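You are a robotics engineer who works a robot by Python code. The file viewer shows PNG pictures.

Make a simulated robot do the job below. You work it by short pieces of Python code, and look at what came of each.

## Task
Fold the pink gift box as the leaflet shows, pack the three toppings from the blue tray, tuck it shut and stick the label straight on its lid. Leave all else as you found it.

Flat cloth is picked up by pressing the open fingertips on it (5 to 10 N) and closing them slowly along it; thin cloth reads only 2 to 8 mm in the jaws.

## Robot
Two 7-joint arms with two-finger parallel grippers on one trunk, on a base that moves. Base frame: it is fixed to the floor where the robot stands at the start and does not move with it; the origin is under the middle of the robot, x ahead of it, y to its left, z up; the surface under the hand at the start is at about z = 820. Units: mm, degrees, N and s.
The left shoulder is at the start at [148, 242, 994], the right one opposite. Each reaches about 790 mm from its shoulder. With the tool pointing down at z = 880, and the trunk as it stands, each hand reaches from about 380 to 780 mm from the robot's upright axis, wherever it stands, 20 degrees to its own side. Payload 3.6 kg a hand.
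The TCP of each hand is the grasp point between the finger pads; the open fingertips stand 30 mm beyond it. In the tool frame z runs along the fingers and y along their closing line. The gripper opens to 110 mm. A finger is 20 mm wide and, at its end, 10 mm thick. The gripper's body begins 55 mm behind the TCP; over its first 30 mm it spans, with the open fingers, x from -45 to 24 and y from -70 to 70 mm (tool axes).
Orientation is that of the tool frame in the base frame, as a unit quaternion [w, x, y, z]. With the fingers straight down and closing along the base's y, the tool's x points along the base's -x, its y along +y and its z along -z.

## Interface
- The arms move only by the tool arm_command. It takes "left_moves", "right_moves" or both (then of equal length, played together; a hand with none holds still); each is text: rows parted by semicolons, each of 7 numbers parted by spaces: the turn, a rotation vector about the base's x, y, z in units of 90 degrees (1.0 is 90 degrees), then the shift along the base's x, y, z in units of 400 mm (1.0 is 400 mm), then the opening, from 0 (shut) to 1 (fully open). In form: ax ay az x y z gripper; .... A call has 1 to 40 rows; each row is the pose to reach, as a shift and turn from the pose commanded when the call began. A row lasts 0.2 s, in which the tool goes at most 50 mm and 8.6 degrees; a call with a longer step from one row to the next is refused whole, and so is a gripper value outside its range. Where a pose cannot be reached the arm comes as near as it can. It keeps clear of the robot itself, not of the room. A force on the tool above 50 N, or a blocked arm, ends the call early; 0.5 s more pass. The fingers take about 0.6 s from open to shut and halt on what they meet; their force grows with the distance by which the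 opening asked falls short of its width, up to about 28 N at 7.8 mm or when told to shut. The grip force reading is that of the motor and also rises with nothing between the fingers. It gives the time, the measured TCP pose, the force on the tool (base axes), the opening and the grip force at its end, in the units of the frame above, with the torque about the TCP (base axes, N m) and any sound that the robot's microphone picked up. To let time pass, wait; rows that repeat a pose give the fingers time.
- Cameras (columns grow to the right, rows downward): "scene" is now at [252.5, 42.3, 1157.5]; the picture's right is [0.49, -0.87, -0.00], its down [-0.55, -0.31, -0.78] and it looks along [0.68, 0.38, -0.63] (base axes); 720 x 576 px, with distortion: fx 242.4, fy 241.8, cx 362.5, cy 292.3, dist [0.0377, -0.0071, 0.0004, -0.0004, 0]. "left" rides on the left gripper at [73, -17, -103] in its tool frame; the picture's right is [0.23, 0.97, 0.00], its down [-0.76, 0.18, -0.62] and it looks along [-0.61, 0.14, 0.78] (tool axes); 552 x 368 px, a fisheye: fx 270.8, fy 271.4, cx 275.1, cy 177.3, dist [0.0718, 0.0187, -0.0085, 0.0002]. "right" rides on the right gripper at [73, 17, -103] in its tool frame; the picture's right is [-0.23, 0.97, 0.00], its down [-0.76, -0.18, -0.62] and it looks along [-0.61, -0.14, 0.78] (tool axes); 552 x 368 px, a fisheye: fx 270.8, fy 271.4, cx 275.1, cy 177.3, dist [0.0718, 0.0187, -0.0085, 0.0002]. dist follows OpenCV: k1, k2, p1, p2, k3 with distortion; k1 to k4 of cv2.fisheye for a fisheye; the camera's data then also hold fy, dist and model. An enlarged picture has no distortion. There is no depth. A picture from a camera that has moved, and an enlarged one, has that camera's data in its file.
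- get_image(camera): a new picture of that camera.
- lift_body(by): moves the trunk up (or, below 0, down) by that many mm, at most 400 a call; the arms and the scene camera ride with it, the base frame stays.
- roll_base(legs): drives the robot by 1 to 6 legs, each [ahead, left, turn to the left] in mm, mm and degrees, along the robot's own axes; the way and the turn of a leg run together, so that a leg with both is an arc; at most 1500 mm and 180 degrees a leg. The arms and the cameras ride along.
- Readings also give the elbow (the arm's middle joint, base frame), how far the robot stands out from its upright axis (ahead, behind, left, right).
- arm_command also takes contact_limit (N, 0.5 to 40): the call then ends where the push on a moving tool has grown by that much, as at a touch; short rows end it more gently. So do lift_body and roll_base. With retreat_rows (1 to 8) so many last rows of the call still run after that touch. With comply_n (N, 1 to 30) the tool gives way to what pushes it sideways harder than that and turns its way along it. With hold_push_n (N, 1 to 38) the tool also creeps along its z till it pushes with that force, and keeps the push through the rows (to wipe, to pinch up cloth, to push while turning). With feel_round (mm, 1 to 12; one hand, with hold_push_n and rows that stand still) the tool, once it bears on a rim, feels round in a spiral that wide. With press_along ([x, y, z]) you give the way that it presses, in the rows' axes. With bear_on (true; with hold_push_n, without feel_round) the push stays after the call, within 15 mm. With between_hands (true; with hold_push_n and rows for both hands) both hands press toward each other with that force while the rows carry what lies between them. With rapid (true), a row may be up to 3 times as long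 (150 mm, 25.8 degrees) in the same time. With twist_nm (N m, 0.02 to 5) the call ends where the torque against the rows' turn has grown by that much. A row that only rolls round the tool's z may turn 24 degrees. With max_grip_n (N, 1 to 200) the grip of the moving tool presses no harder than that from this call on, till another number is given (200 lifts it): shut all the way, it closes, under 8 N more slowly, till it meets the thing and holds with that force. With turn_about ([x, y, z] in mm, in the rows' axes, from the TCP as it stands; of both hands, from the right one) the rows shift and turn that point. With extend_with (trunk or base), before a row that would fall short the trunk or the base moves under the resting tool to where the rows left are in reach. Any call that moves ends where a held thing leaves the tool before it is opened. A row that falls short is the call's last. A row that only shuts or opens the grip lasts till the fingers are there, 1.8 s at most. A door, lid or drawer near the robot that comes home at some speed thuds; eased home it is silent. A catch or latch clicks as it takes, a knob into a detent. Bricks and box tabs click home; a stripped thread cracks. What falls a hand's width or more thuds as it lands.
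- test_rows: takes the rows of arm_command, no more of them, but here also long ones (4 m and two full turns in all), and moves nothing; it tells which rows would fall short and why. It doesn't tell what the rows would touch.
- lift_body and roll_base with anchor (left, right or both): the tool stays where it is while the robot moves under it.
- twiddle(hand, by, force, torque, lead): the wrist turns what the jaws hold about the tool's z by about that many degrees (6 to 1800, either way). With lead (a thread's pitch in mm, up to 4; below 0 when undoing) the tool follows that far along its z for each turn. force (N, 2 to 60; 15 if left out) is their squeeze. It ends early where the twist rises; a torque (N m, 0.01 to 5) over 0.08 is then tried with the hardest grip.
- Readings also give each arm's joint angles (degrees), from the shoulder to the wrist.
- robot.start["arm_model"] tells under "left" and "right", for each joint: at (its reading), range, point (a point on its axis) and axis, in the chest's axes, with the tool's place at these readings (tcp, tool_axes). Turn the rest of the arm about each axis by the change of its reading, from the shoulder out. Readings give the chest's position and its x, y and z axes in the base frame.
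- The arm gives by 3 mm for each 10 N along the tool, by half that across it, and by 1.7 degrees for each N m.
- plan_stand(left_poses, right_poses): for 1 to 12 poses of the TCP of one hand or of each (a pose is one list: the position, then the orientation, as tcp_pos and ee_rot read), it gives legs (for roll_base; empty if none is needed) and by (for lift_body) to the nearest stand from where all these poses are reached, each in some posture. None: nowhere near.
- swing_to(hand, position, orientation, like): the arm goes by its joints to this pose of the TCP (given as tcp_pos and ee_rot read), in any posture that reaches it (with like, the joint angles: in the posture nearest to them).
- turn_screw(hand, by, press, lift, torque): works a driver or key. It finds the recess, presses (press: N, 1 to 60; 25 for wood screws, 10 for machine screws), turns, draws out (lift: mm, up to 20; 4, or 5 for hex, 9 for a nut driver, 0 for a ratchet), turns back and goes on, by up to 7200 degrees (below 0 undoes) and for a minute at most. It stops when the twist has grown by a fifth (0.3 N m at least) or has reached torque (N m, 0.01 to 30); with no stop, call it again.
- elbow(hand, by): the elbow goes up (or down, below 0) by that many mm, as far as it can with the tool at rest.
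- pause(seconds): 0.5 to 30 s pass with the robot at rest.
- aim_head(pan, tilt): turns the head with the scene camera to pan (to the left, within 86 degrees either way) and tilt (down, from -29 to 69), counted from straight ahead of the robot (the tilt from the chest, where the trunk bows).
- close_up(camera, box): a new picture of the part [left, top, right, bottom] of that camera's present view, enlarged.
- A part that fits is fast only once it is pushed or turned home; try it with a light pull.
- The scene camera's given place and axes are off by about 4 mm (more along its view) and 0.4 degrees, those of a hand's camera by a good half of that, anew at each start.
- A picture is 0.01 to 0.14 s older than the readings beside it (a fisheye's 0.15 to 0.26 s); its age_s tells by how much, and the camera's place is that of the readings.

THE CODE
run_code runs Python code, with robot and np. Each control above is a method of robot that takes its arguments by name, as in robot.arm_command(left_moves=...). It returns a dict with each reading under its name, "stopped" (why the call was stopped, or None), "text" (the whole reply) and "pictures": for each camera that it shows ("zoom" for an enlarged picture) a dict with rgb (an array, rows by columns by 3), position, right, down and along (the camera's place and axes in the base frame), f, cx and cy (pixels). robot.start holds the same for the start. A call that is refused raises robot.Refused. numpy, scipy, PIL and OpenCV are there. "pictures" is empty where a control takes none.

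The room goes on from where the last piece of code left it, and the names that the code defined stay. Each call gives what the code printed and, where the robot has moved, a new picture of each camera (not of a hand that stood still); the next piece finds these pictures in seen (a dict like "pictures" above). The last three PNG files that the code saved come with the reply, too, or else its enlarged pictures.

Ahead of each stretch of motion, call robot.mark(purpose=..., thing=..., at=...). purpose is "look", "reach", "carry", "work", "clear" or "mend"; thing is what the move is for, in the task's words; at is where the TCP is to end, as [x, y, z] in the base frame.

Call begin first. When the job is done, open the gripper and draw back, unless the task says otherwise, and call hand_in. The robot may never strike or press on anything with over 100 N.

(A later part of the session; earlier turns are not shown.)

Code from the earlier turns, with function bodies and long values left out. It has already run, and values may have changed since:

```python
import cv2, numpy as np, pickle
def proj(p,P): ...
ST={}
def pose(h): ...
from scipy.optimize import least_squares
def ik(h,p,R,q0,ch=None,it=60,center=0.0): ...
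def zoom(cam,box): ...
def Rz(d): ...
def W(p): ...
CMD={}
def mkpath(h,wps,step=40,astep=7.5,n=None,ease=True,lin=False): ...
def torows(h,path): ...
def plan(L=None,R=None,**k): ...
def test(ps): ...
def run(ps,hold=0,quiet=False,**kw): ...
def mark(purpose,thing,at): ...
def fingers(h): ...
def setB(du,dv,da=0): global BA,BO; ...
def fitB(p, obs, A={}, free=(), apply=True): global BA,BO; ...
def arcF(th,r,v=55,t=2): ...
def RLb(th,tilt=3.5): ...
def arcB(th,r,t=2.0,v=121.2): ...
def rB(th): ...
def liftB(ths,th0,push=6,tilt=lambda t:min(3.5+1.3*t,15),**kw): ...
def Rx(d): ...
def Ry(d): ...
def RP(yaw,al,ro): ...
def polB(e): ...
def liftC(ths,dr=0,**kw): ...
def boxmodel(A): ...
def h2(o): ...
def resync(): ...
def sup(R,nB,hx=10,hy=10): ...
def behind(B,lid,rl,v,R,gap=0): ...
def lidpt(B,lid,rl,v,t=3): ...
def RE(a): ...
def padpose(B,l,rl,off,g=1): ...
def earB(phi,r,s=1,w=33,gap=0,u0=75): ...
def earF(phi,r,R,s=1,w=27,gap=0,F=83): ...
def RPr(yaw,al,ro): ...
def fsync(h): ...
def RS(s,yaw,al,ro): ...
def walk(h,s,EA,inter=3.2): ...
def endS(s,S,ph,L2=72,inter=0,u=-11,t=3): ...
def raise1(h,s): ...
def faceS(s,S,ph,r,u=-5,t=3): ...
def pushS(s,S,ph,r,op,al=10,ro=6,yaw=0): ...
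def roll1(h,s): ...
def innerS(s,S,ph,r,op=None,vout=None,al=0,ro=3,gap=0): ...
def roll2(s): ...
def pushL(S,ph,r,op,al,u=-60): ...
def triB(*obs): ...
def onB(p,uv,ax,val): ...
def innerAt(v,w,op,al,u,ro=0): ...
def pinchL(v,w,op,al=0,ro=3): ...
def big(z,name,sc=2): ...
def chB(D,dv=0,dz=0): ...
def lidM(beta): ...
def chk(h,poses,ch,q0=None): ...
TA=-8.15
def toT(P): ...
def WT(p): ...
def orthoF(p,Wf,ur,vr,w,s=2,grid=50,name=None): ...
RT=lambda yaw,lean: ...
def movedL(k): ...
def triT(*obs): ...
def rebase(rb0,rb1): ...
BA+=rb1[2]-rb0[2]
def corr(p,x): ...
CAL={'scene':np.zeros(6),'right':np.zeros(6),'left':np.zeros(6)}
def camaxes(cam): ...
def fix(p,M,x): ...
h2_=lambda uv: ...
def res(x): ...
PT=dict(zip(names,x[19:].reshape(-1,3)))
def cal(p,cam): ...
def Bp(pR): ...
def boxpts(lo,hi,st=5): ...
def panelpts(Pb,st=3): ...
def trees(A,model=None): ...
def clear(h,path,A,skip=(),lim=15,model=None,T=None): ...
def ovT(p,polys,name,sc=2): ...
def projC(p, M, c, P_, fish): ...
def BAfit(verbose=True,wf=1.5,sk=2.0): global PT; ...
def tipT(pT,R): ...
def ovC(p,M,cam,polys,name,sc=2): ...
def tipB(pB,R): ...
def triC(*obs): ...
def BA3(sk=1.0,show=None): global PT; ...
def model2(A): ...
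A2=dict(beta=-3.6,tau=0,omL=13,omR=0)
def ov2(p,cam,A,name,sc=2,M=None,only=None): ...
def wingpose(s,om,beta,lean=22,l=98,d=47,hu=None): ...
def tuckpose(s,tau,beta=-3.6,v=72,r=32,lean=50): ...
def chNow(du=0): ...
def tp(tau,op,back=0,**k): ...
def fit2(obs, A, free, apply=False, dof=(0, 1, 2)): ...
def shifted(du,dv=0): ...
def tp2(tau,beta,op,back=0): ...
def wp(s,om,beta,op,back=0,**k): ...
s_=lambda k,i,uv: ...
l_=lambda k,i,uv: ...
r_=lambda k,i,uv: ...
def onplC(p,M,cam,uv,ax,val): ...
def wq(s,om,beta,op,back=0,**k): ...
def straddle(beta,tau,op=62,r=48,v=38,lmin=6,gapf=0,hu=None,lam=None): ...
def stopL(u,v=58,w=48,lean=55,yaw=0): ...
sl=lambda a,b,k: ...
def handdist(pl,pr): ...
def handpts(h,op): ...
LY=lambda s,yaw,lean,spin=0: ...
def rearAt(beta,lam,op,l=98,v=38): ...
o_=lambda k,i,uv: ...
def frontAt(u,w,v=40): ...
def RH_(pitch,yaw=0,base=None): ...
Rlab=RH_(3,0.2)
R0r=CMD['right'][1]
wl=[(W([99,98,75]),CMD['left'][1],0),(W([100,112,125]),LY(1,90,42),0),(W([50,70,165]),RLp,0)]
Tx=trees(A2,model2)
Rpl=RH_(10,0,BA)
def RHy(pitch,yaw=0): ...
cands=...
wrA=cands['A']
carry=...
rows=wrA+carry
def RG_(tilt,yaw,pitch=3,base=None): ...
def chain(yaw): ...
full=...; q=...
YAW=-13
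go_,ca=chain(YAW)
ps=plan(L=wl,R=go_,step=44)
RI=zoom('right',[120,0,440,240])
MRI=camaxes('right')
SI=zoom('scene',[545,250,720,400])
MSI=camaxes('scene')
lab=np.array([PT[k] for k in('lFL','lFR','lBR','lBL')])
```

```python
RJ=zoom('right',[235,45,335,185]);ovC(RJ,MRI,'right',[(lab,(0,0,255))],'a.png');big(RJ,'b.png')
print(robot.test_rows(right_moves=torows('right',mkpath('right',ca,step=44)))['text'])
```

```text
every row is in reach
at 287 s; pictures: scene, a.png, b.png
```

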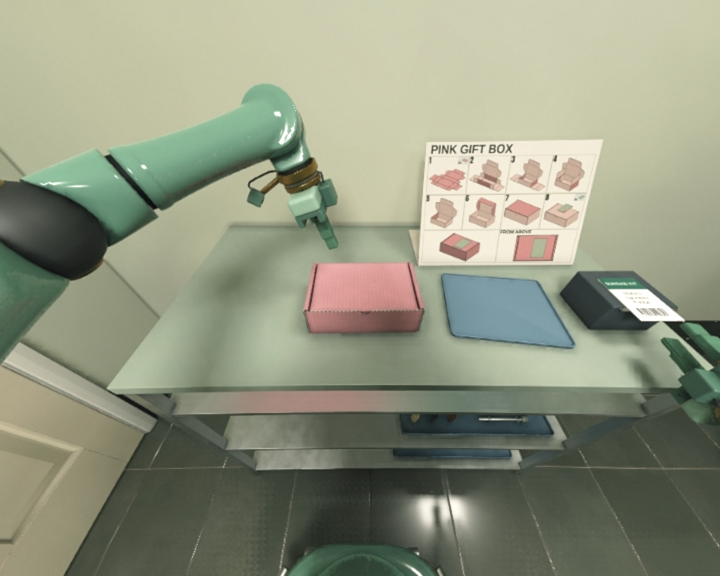

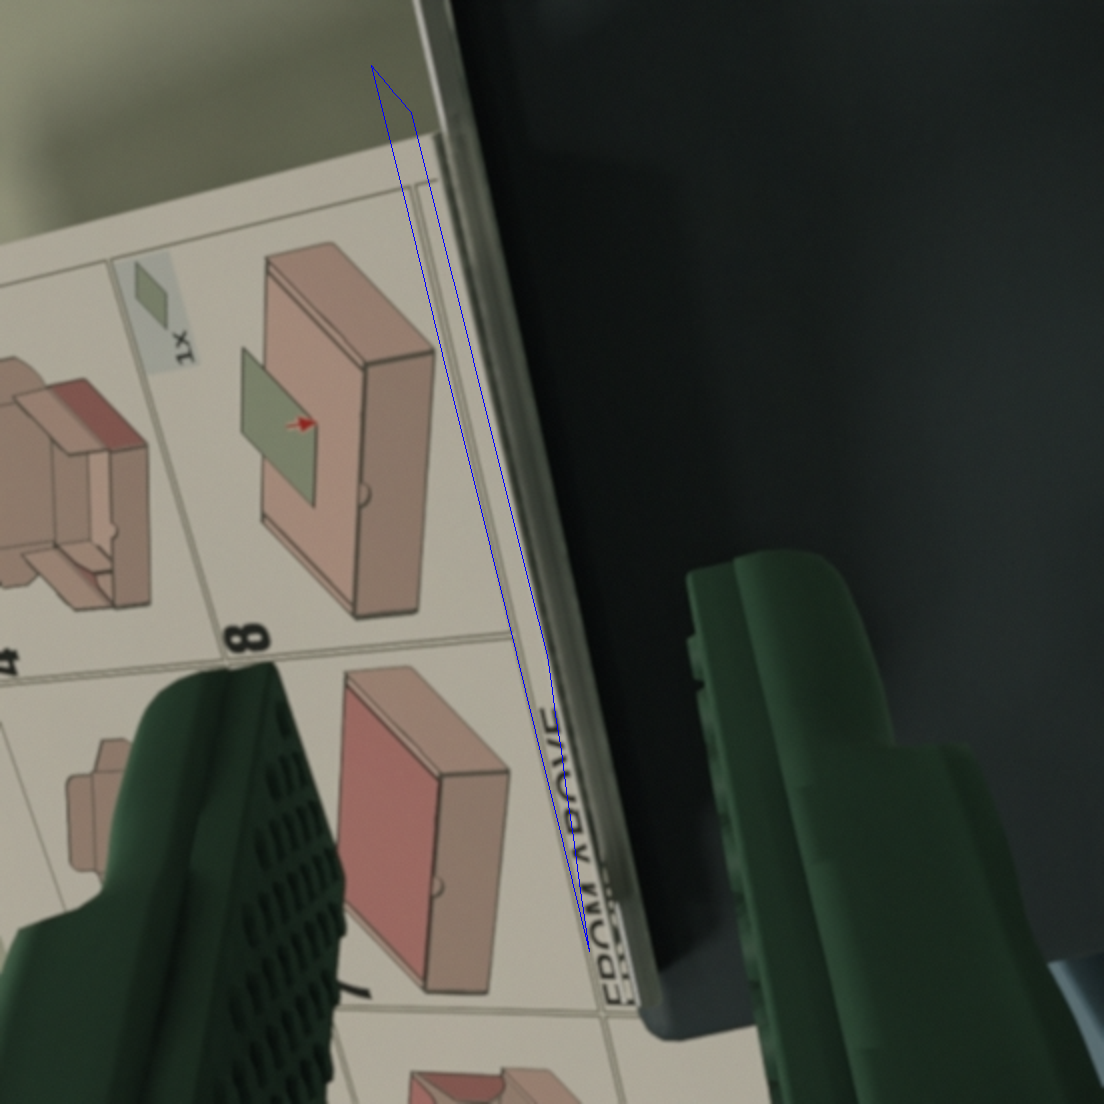

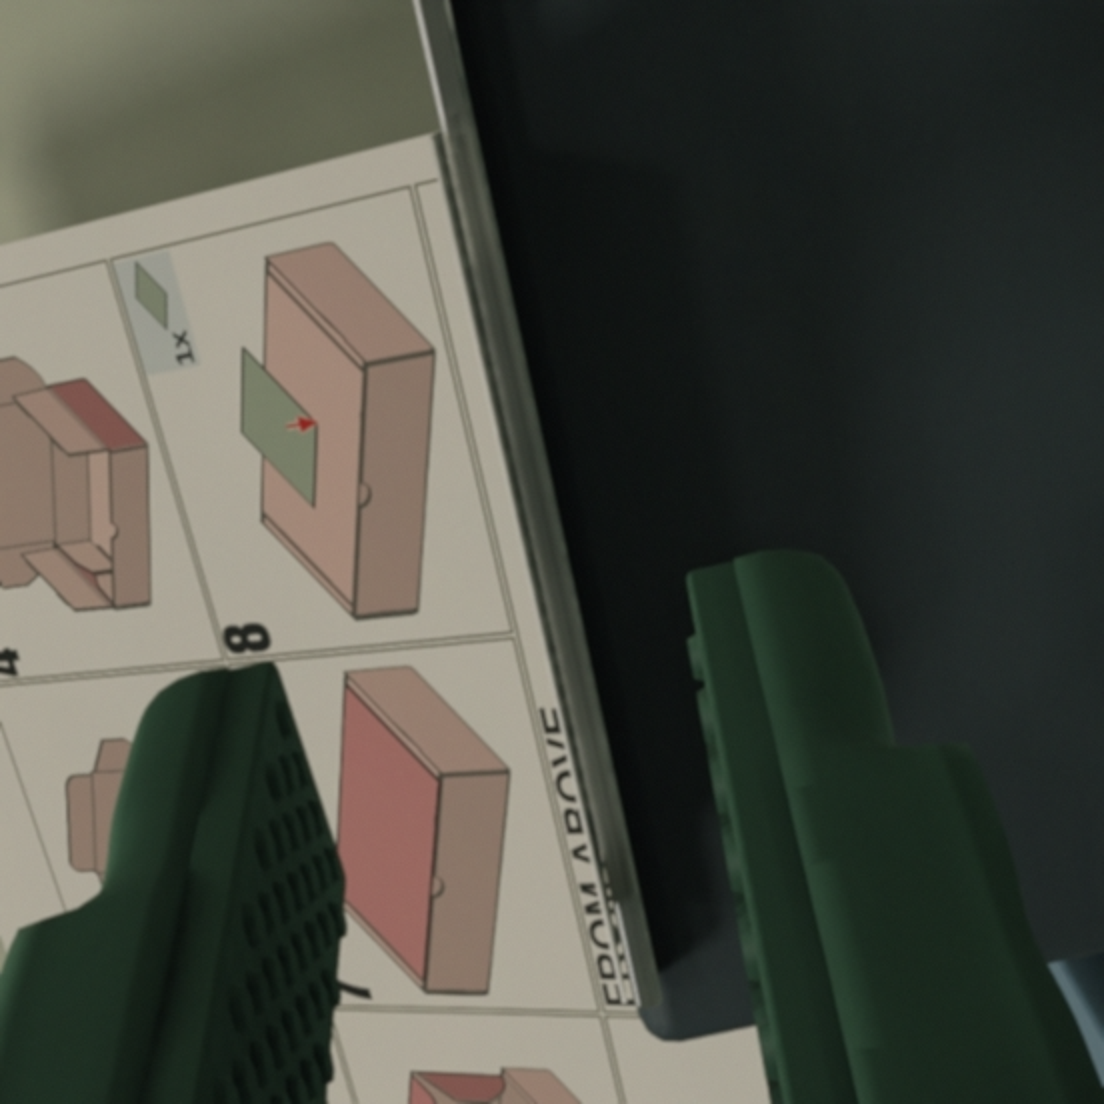

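```python
print(pose('right'), pose('left'))
pr=robot.get_image(camera='right')['pictures']['right']
ps_=robot.get_image(camera='scene')['pictures']['scene']
from PIL import Image
Image.fromarray(pr['rgb']).resize((1104,736),Image.LANCZOS).save('r.png')
Image.fromarray(ps_['rgb']).resize((1440,1152),Image.LANCZOS).save('s.png')
```

```text
(array([ 429.2, -320.3,  900.3]), Rotation.from_matrix(array([[-0.4, -0.1,  0.9],
                            [-0.9,  0. , -0.4],
                            [ 0. , -1. , -0.1]]))) (array([714.9, 244.9, 984.1]), Rotation.from_matrix(array([[ 0.1,  1. , -0. ],
                            [ 0.9, -0.1, -0.3],
                            [-0.3,  0. , -1. ]])))
at 287 s; pictures: r.png, s.png
```

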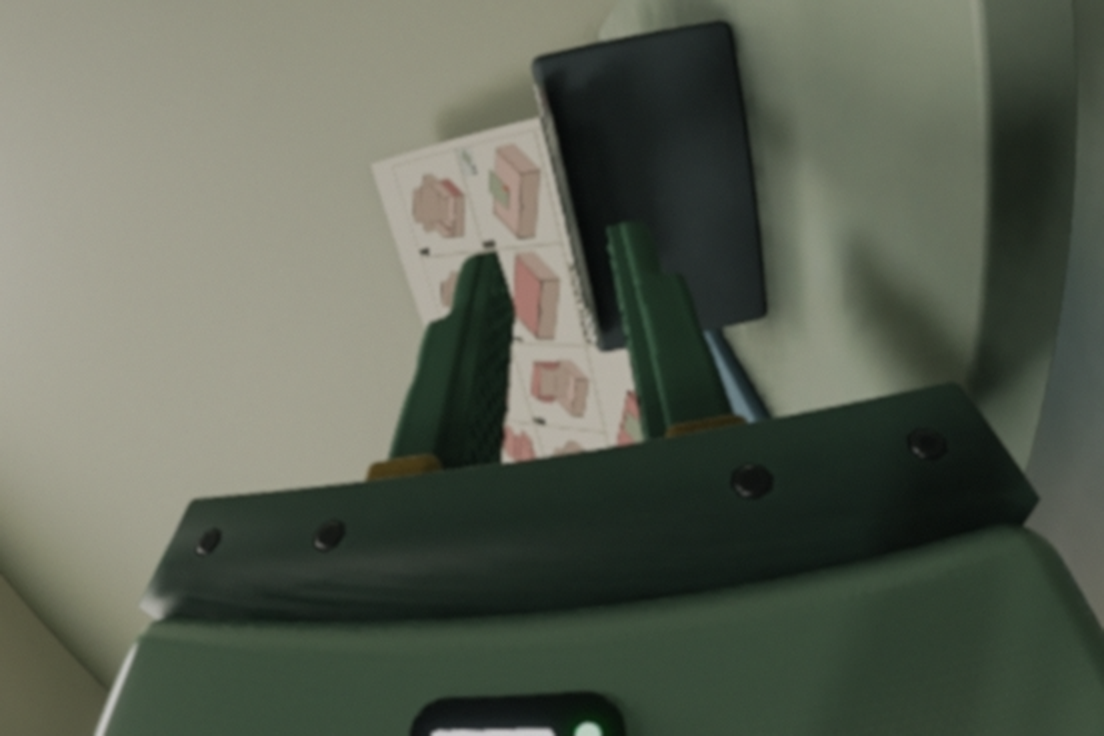

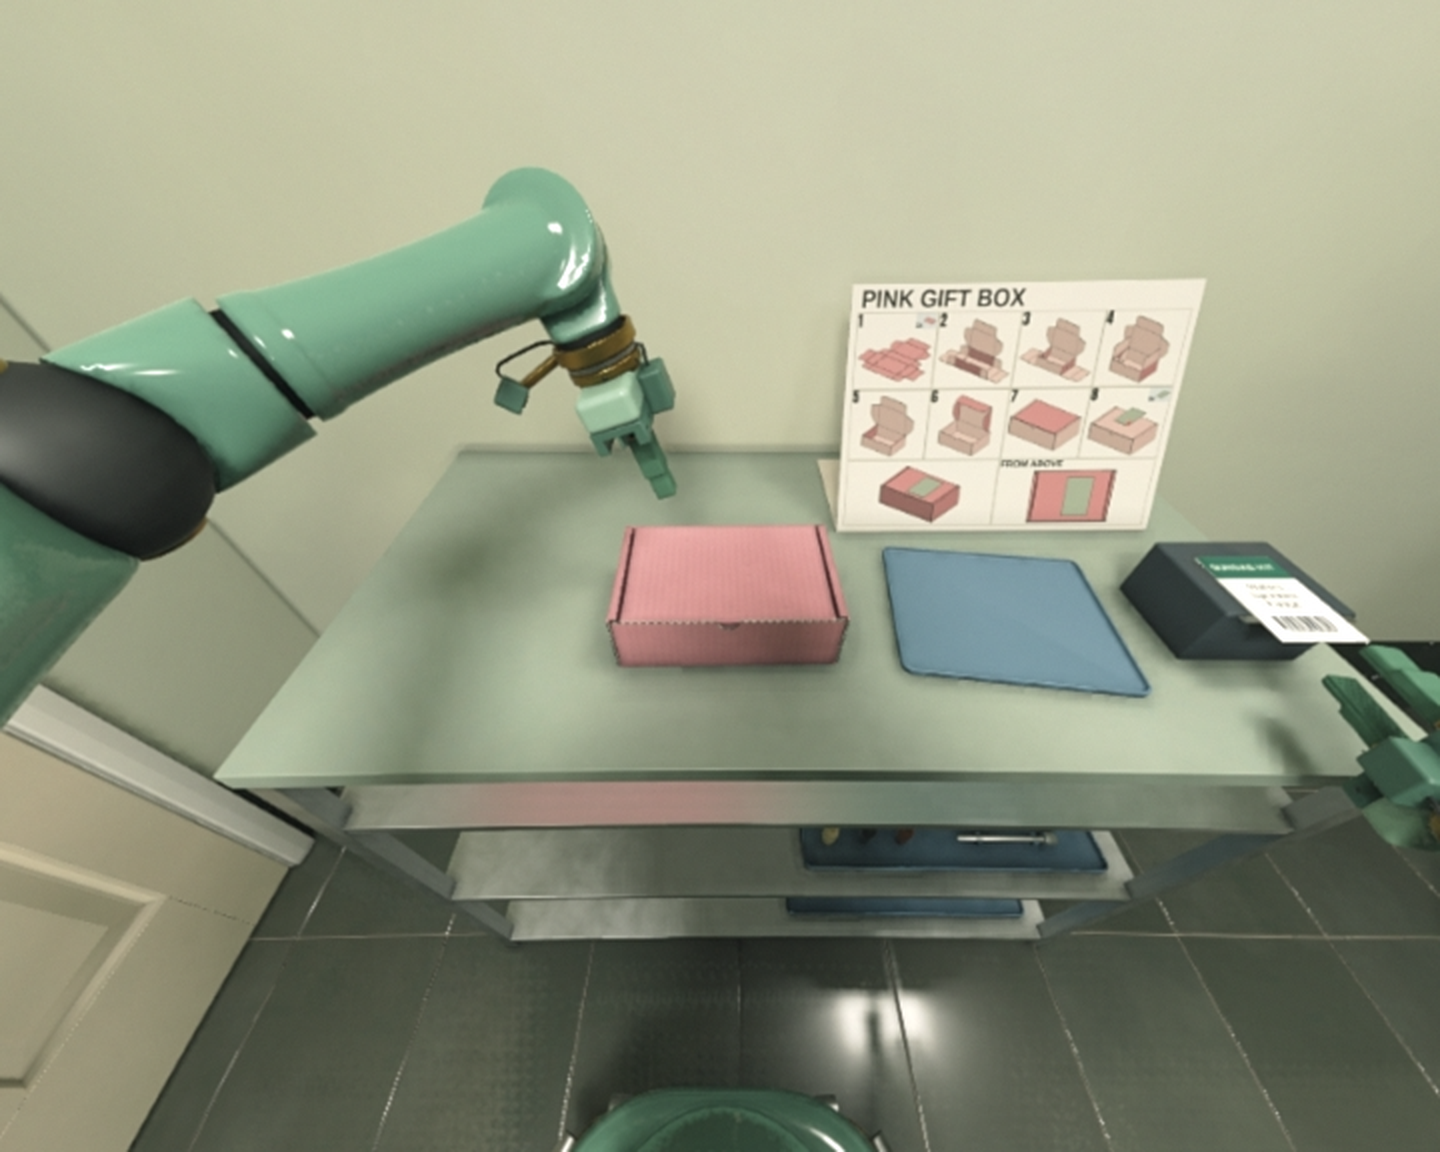

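```python
z1=zoom('scene',[415,185,600,275]);big(z1,'a.png',2)
z2=zoom('scene',[570,255,720,375]);big(z2,'b.png',2)
z3=zoom('right',[220,10,400,190]);big(z3,'c.png',2)
print(z1['rgb'].shape,z2['rgb'].shape,z3['rgb'].shape)
print(CAL)
```

```text
(579, 720, 3) (579, 720, 3) (552, 552, 3)
{'scene': array([-0.4,  3.3, -8.8,  0.1, -0. , -0.4,  1.8]), 'right': array([-2.8,  0.9,  3.3,  0.3, -0.1,  0.1, -1.9]), 'left': array([-0.4,  0.8, -4.7,  0.2,  0.1, -0.1,  0.1])}
at 287 s; pictures: a.png, b.png, c.png
```

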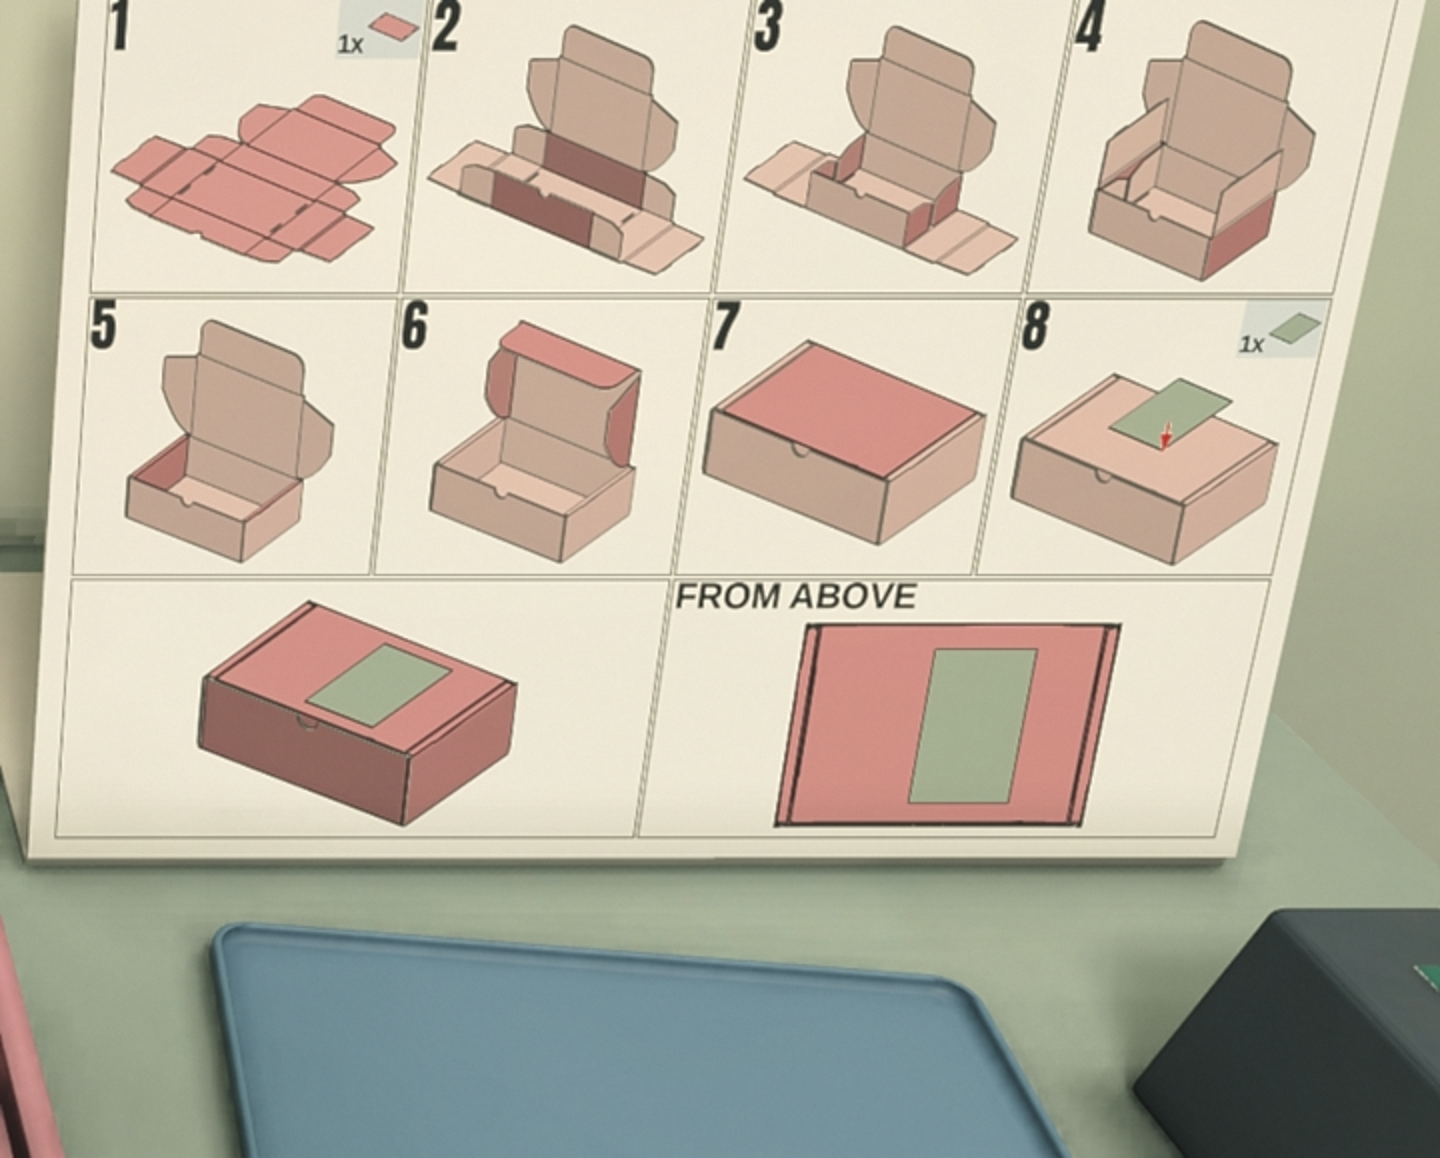

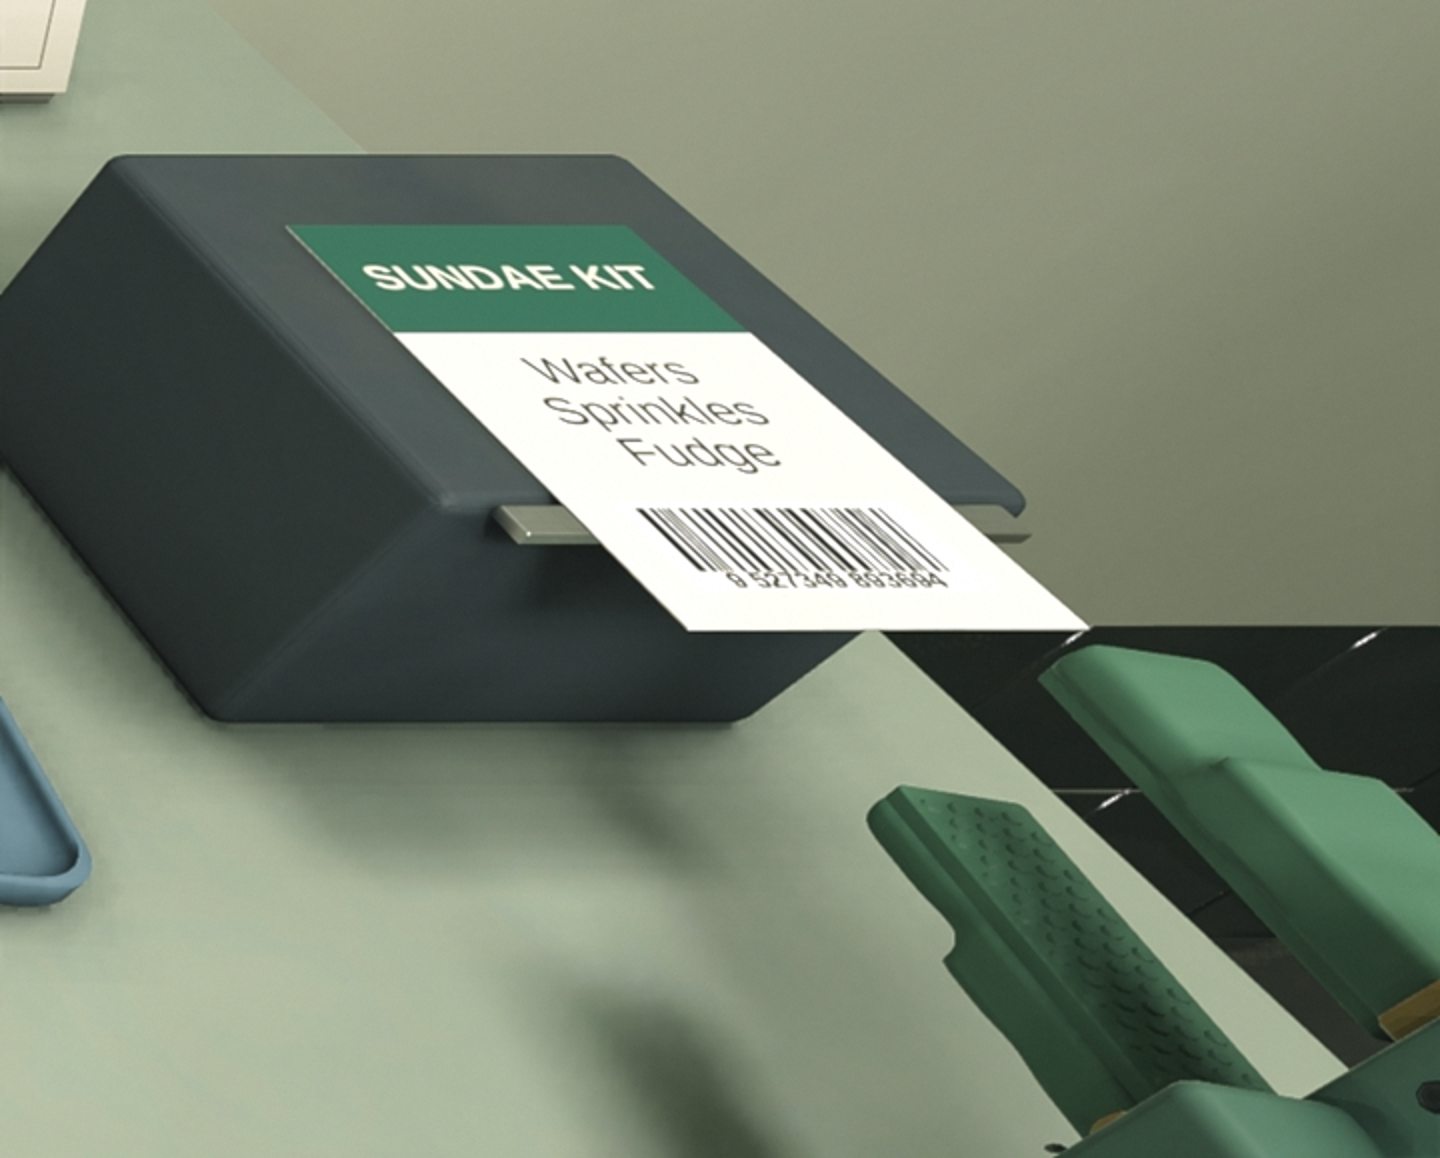

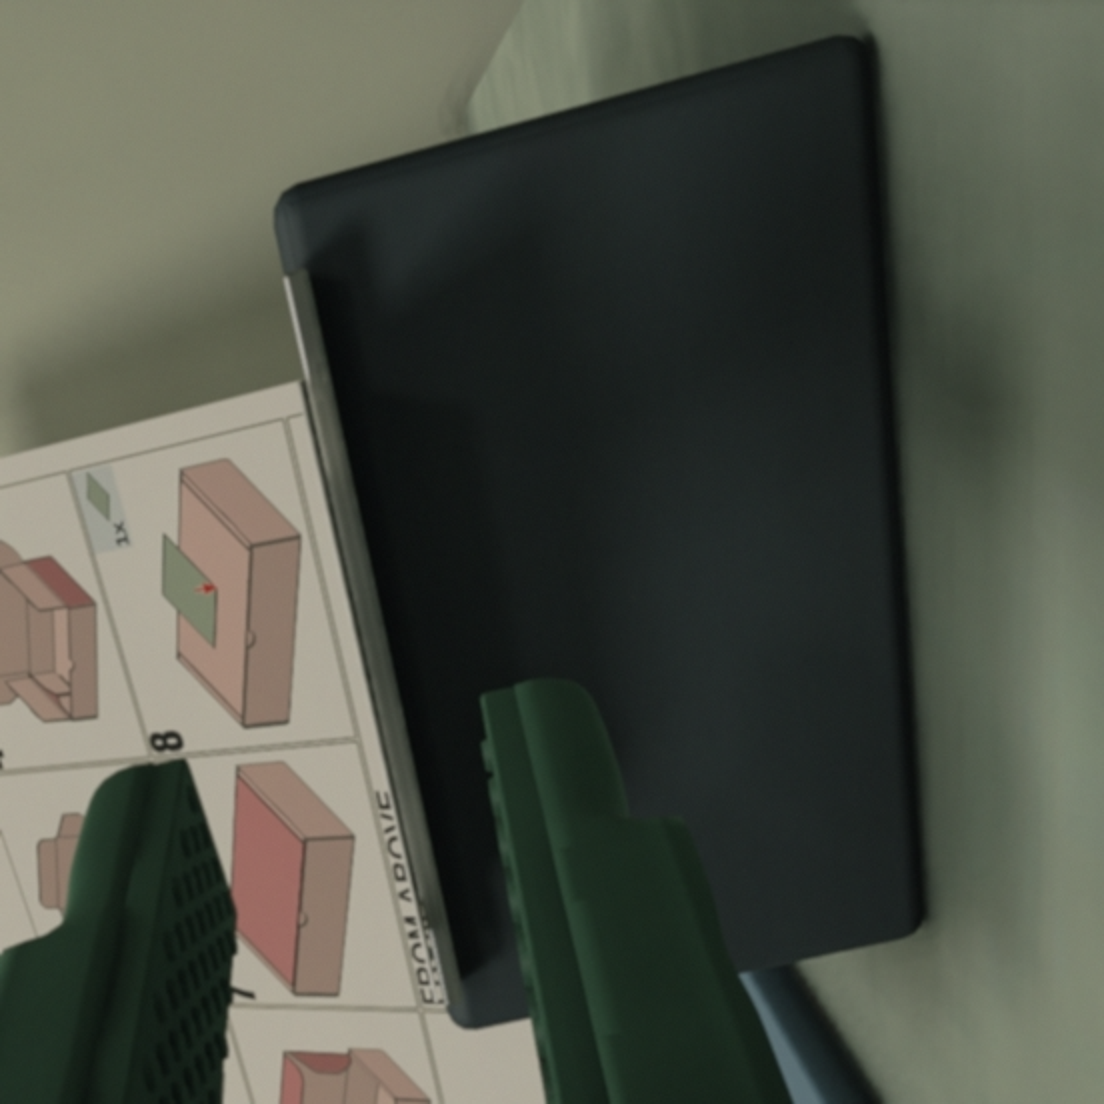

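```python
p,R=pose('right');R=R.as_matrix();print('open',ST['right_opening'],'tip T',toT(p+R@[0,0,30]),'cam T',toT(np.array(z3['position'])))
Mr=camaxes('right');Ms=camaxes('scene')
o=ST['right_opening']/2
for nm,q in [('up x+',[10,-o,30]),('up x-',[-10,-o,30]),('low x+',[10,o,30]),('low x-',[-10,o,30])]:
    X=p+R@q
    print(nm,toT(X).round(1),'right nominal',((proj(z3,X[None])[0]+.5)*2-.5).round(),'cal',((projC(z3,Mr,CAL['right'],X,True)[0]+.5)*2-.5).round(),'| scene nominal',((proj(z2,X[None])[0]+.5)*2-.5).round(),'cal',((projC(z2,Ms,CAL['scene'],X,False)[0]+.5)*2-.5).round())
z4=zoom('right',[255,60,315,120]);big(z4,'a.png',2)
z5=zoom('right',[270,120,330,180]);big(z5,'b.png',2)
```

```text
open 28.4 tip T [  64.9 -978.2   78.5] cam T [  -82.3 -1019.2    69.7]
up x+ [  63.5 -988.1   92.7] right nominal [173. 742.] cal [202. 739.] | scene nominal [1123.  692.] cal [1119.  698.]
up x- [  68.  -968.6   92.6] right nominal [226. 900.] cal [253. 898.] | scene nominal [991. 673.] cal [987. 678.]
low x+ [  61.8 -987.8   64.4] right nominal [443. 683.] cal [474. 679.] | scene nominal [990. 793.] cal [989. 799.]
low x- [  66.3 -968.3   64.3] right nominal [477. 850.] cal [505. 847.] | scene nominal [864. 774.] cal [863. 779.]
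at 287 s; pictures: a.png, b.png
```

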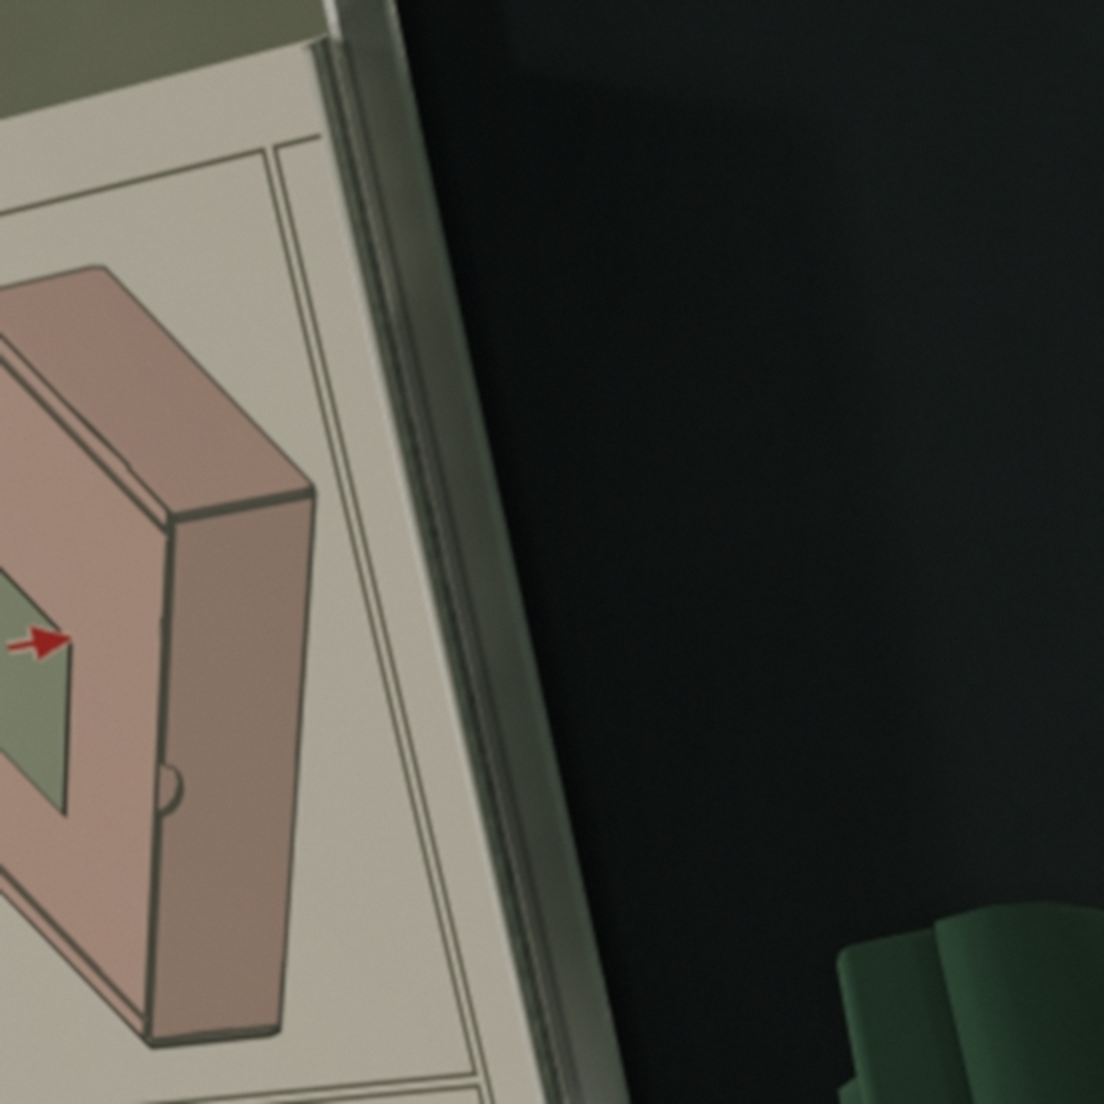

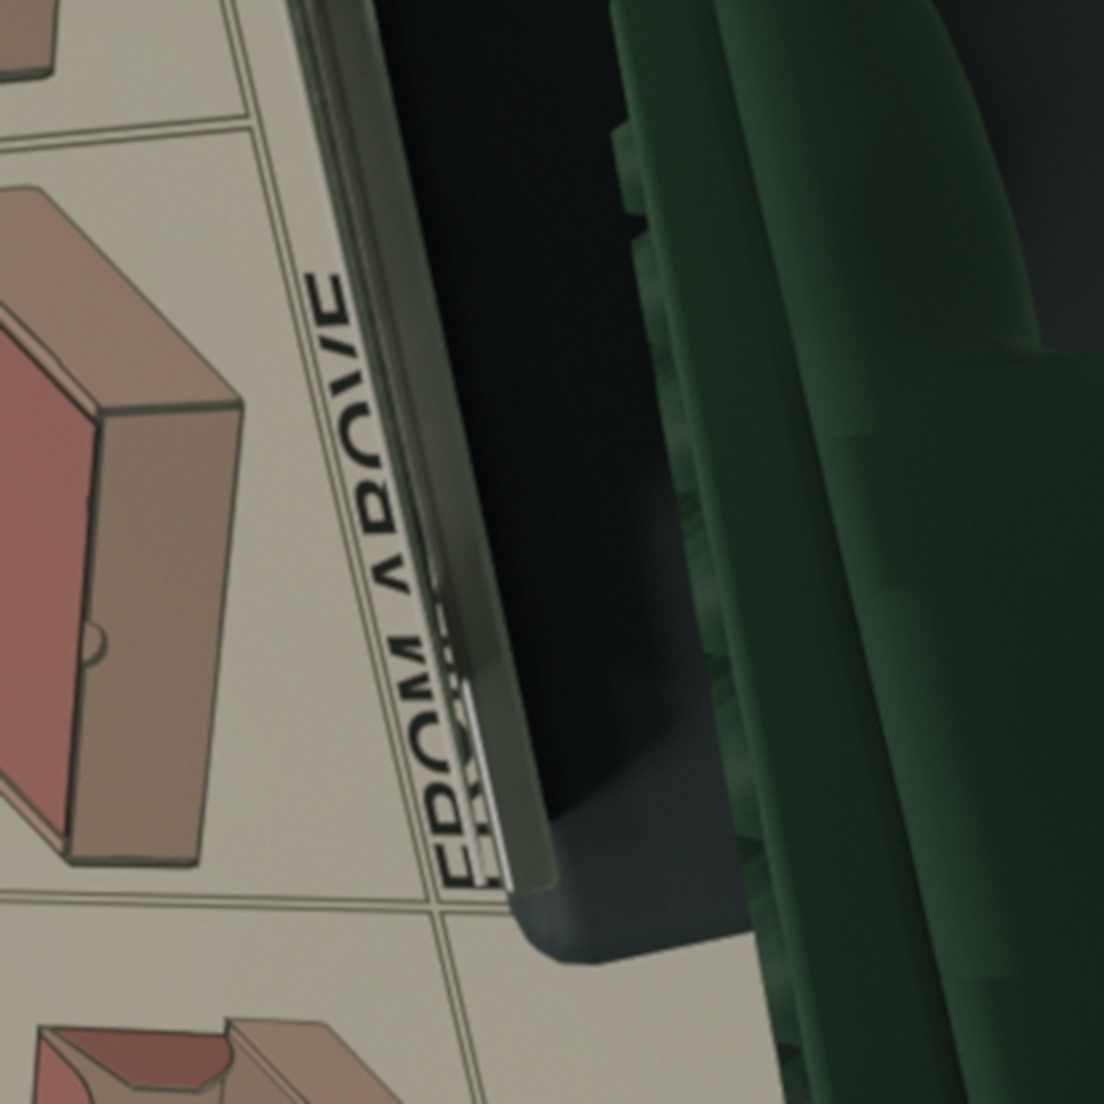

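```python
def labpts(x,Wd=76.5,Ln=115.5):
    c=np.array([[0,Wd/2,0],[0,-Wd/2,0],[Ln,-Wd/2,0],[Ln,Wd/2,0]])  # FL FR BR BL from front-edge middle
    return WT(c@Rz(x[3]).T+x[:3])
oo=o+1.0
fing={'ux-':p+R@[-10,-oo,30],'ux+':p+R@[10,-oo,30],'lx-':p+R@[-10,oo,30],'lx+':p+R@[10,oo,30]}
def res(x):
    L=labpts(x[:4],x[16],x[17]);cs=CAL['scene']+np.r_[x[4:10],0];cr=CAL['right']+np.r_[x[10:16],0];out=[]
    for i,uv in((0,(690,631)),(1,(1092,628)),(2,(627,226)),(3,(286,226))): out+=list((projC(z2,Ms,cs,L[i],False)[0]-h2_(uv))/1.0)
    for k,uv in(('ux-',(1040,678)),('lx-',(900,787)),('lx+',(1020,803))): out+=list((projC(z2,Ms,cs,fing[k],False)[0]-h2_(uv))/4)
    out+=list((projC(z4,Mr,cr,L[1],True)[0]-h2_((300,48)))/4)+list((projC(z5,Mr,cr,L[0],True)[0]-h2_((476,884)))/4)
    for k,uv in(('ux+',(186,760)),('lx+',(482,695)),('ux-',(236,915))): out+=list((projC(z3,Mr,cr,fing[k],True)[0]-h2_(uv))/4)
    return np.r_[out,x[4:7]/5,x[7:10]/0.4,x[10:13]/2,x[13:16]/0.3,(x[16]-76.5)/1.5,(x[17]-115.5)/2]
s=least_squares(res,np.r_[90,-985,75,0,np.zeros(12),76.5,115.5]);print(s.x.round(1));print(s.fun.round(1))
LABX=s.x.copy()
for nm,uv in(('bar L',(522,543)),('bar R',(1030,540))):
    cs=CAL['scene']+np.r_[s.x[4:10],0]
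    f=lambda y:projC(z2,Ms,cs,WT([y[0],y[1],s.x[2]-4]),False)[0]-h2_(uv)
    print(nm,least_squares(f,[115,-950]).x.round(1))
```

```text
[  94.  -980.6   74.8    0.9   -3.4    0.9    1.9    0.    -0.1   -0.1    0.5   -1.7    1.2    0.1    0.1   -0.1   77.4  115.2]
[ 0.1 -0.  -0.   0.1  0.3 -0.5 -0.3  0.4 -0.8 -0.1 -0.3 -0.1  0.5  0.4 -0.   0.3  0.2 -0.3 -0.1 -0.3 -0.4 -0.2  0.3  0.2 -0.7  0.2  0.4  0.1 -0.2 -0.2  0.2
 -0.8  0.6  0.3  0.2 -0.2  0.6 -0.1]
bar L [ 118.8 -931.2]
bar R [  120.4 -1033.3]
at 287 s; pictures: none, as the robot has not moved
```

```python
Rl=RG_(0,YAW);gL=tipT([109,-980.8,74.8],Rl)
ps=plan(R=[(gL-22*Rl[:,2],Rl,0.25),(gL,Rl,0.25)],step=12)
print(test(ps))
mark('reach','label',gL)
r=run(ps,contact_limit=6)
p,R=pose('right');R=R.as_matrix();print('tip',toT(p+R@[0,0,30]).round(1))
z2=zoom('scene',[570,255,720,375]);big(z2,'a.png',2)
z3=zoom('right',[220,10,400,190]);big(z3,'b.png',2)
```

```text
right sim: err 31.6 minmargin 0 jump 4 [ 160.  139. -147.  117.    1.  -17.  -34.] elbow [-590. -450.   77.]
4 rows: every row is in reach
None
t 289.9 stopped: None
  left B [ 49.8  71.7 164.1] cmdB [ 50.  70. 165.] rotErr 0.4 F [-0.5  0.6 -0.1] T [ 7. 21. 10.] op 0.1 gf 21.5 q [107, 18, -82, 63, 134, -105, -10]
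  right B [-119.8 -530.9   77.1] cmdB [-117.9 -528.5   76.4] rotErr 0.7 F [ 0.2  0.  -0.3] T [60.  8. 50.] op 28.4 gf 0.0 q [166, 146, -147, 117, 35, -20, -72]
  >> right joints allow a turn about the tool's z of: [0.0, 0.0]
tip [ 107.1 -983.2   75.2]
at 290 s; pictures: scene, right, a.png, b.png
```

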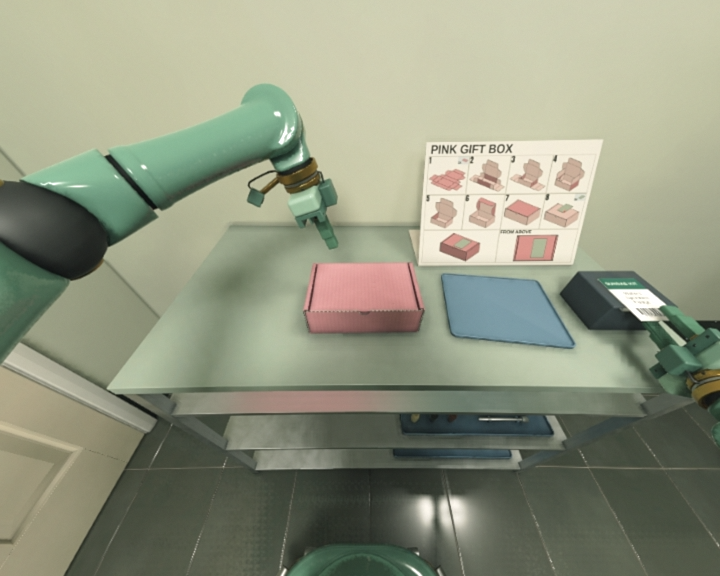

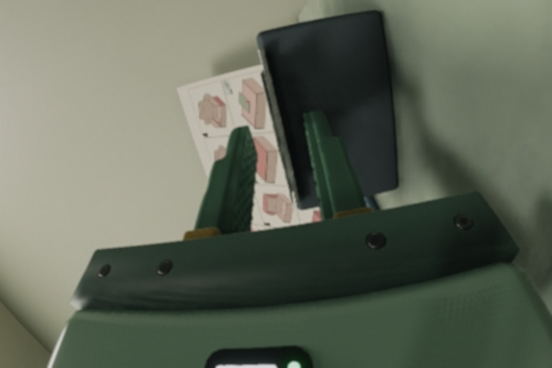

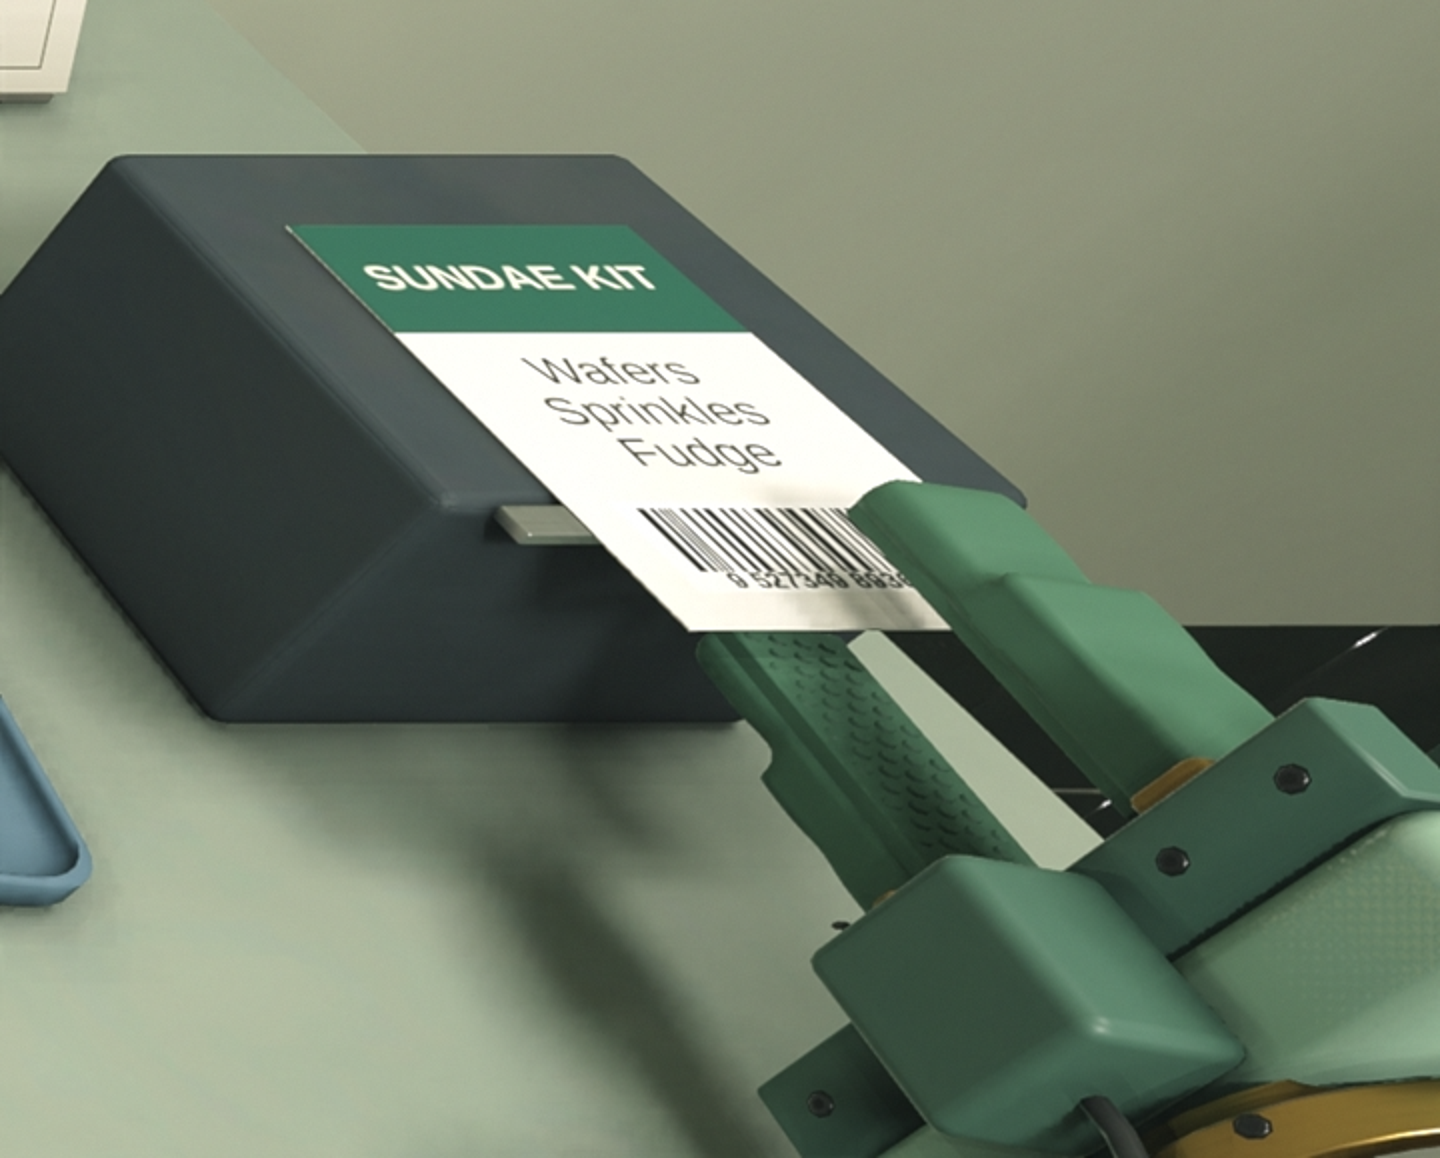

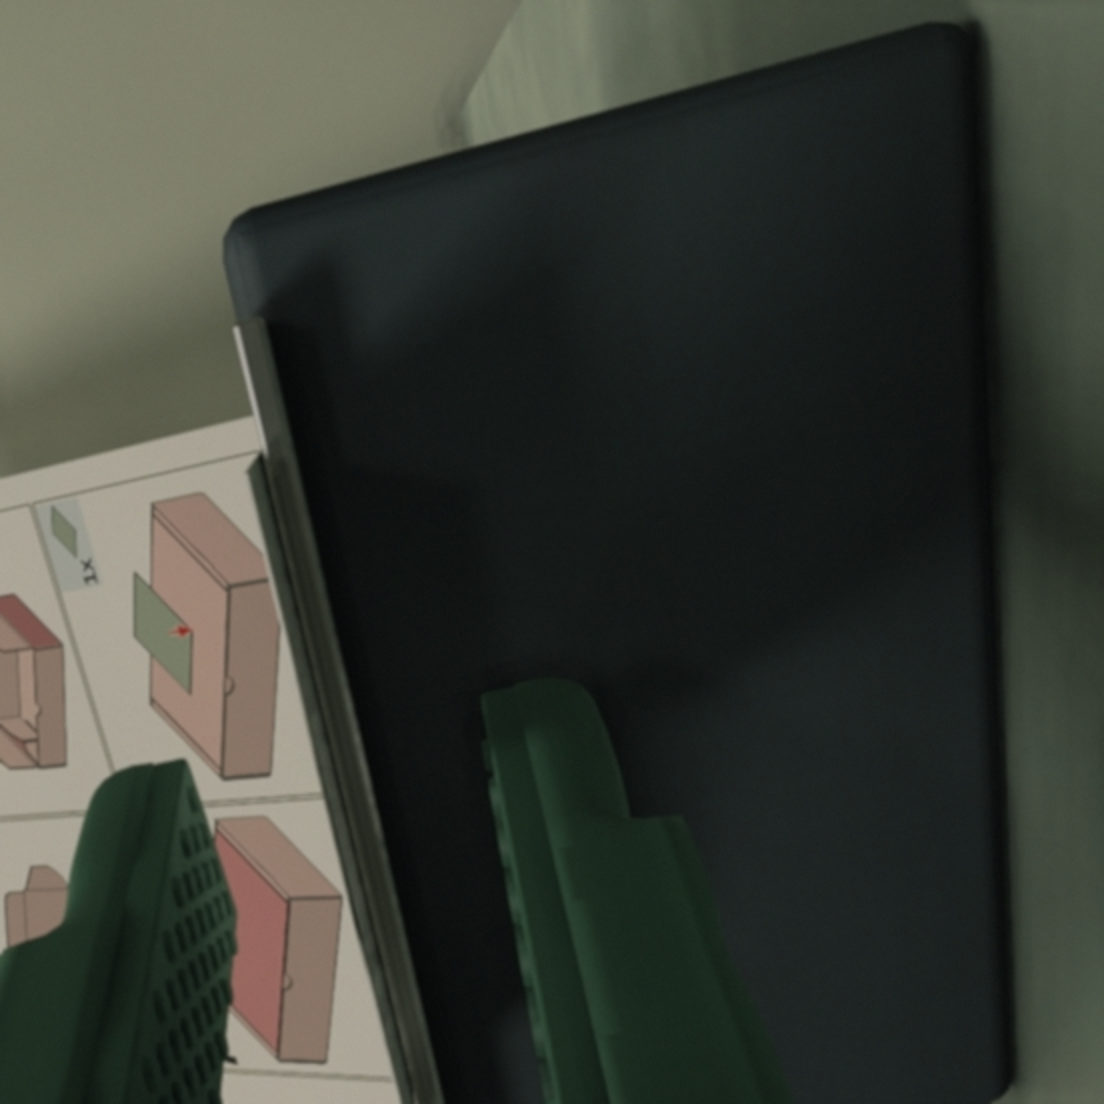

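```python
print([ (j['range']) for j in robot.start['arm_model']['right']['joints']] if 'joints' in robot.start['arm_model']['right'] else robot.start['arm_model']['right'])
print(A2)
go_,ca=chain(YAW)
ca2=[(gL+[0,0,30],RG_(4,YAW),0)]+ca[2:]
sv=CMD['right'];CMD['right']=(sv[0],sv[1],0)
ps=plan(R=ca2,step=35);print(len(ps['right']));test(ps)
CMD['right']=sv
zb=zoom('scene',[290,245,440,345]);big(zb,'a.png',2)
pl=robot.get_image(camera='left')['pictures']['left'];Ml=camaxes('left');big(pl,'b.png',2)
```

```text
{'at': [148.63, 16.09, -83.2, 101.18, -92.58, 121.62, -131.59], 'range': [[-66.0, 170.0], [-23.0, 147.0], [-147.0, 147.0], [2.0, 144.0], [-164.0, 164.0], [-164.0, 164.0], [-172.0, 172.0]], 'point': [[19.3, -173.8, 0.1], [19.3, -241.9, 0.1], [66.1, -267.8, 76.9], [176.5, -300.5, 264.8], [185.9, -211.8, 302.1], [175.0, -18.0, 327.9], [194.7, -18.0, 276.6]], 'axis': [[0.0001, -1.0, -0.0001], [0.8541, 0.0001, -0.5201], [0.4997, -0.2772, 0.8206], [-0.8652, -0.1139, 0.4884], [-0.0557, 0.9897, 0.132], [-0.4253, 0.5747, -0.6992], [0.3588, 0.0002, -0.9334]], 'slides': [False, False, False, False, False, False, False], 'tcp': [243.1, -18.0, 150.6], 'tool_axes': [[-0.9334, -0.0002, -0.3588], [-0.0003, 1.0, 0.0001], [0.3588, 0.0002, -0.9334]]}
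{'beta': 91.6, 'tau': 90, 'omL': 88, 'omR': 88, 'HU': 74, 'uf': -77}
18
right sim: err 0.0 minmargin 2 jump 25 [  62.    9.  -84.  113.   23. -144.   44.] elbow [-250. -255.   69.]
18 rows: every row is in reach
at 290 s; pictures: scene, a.png, b.png
```

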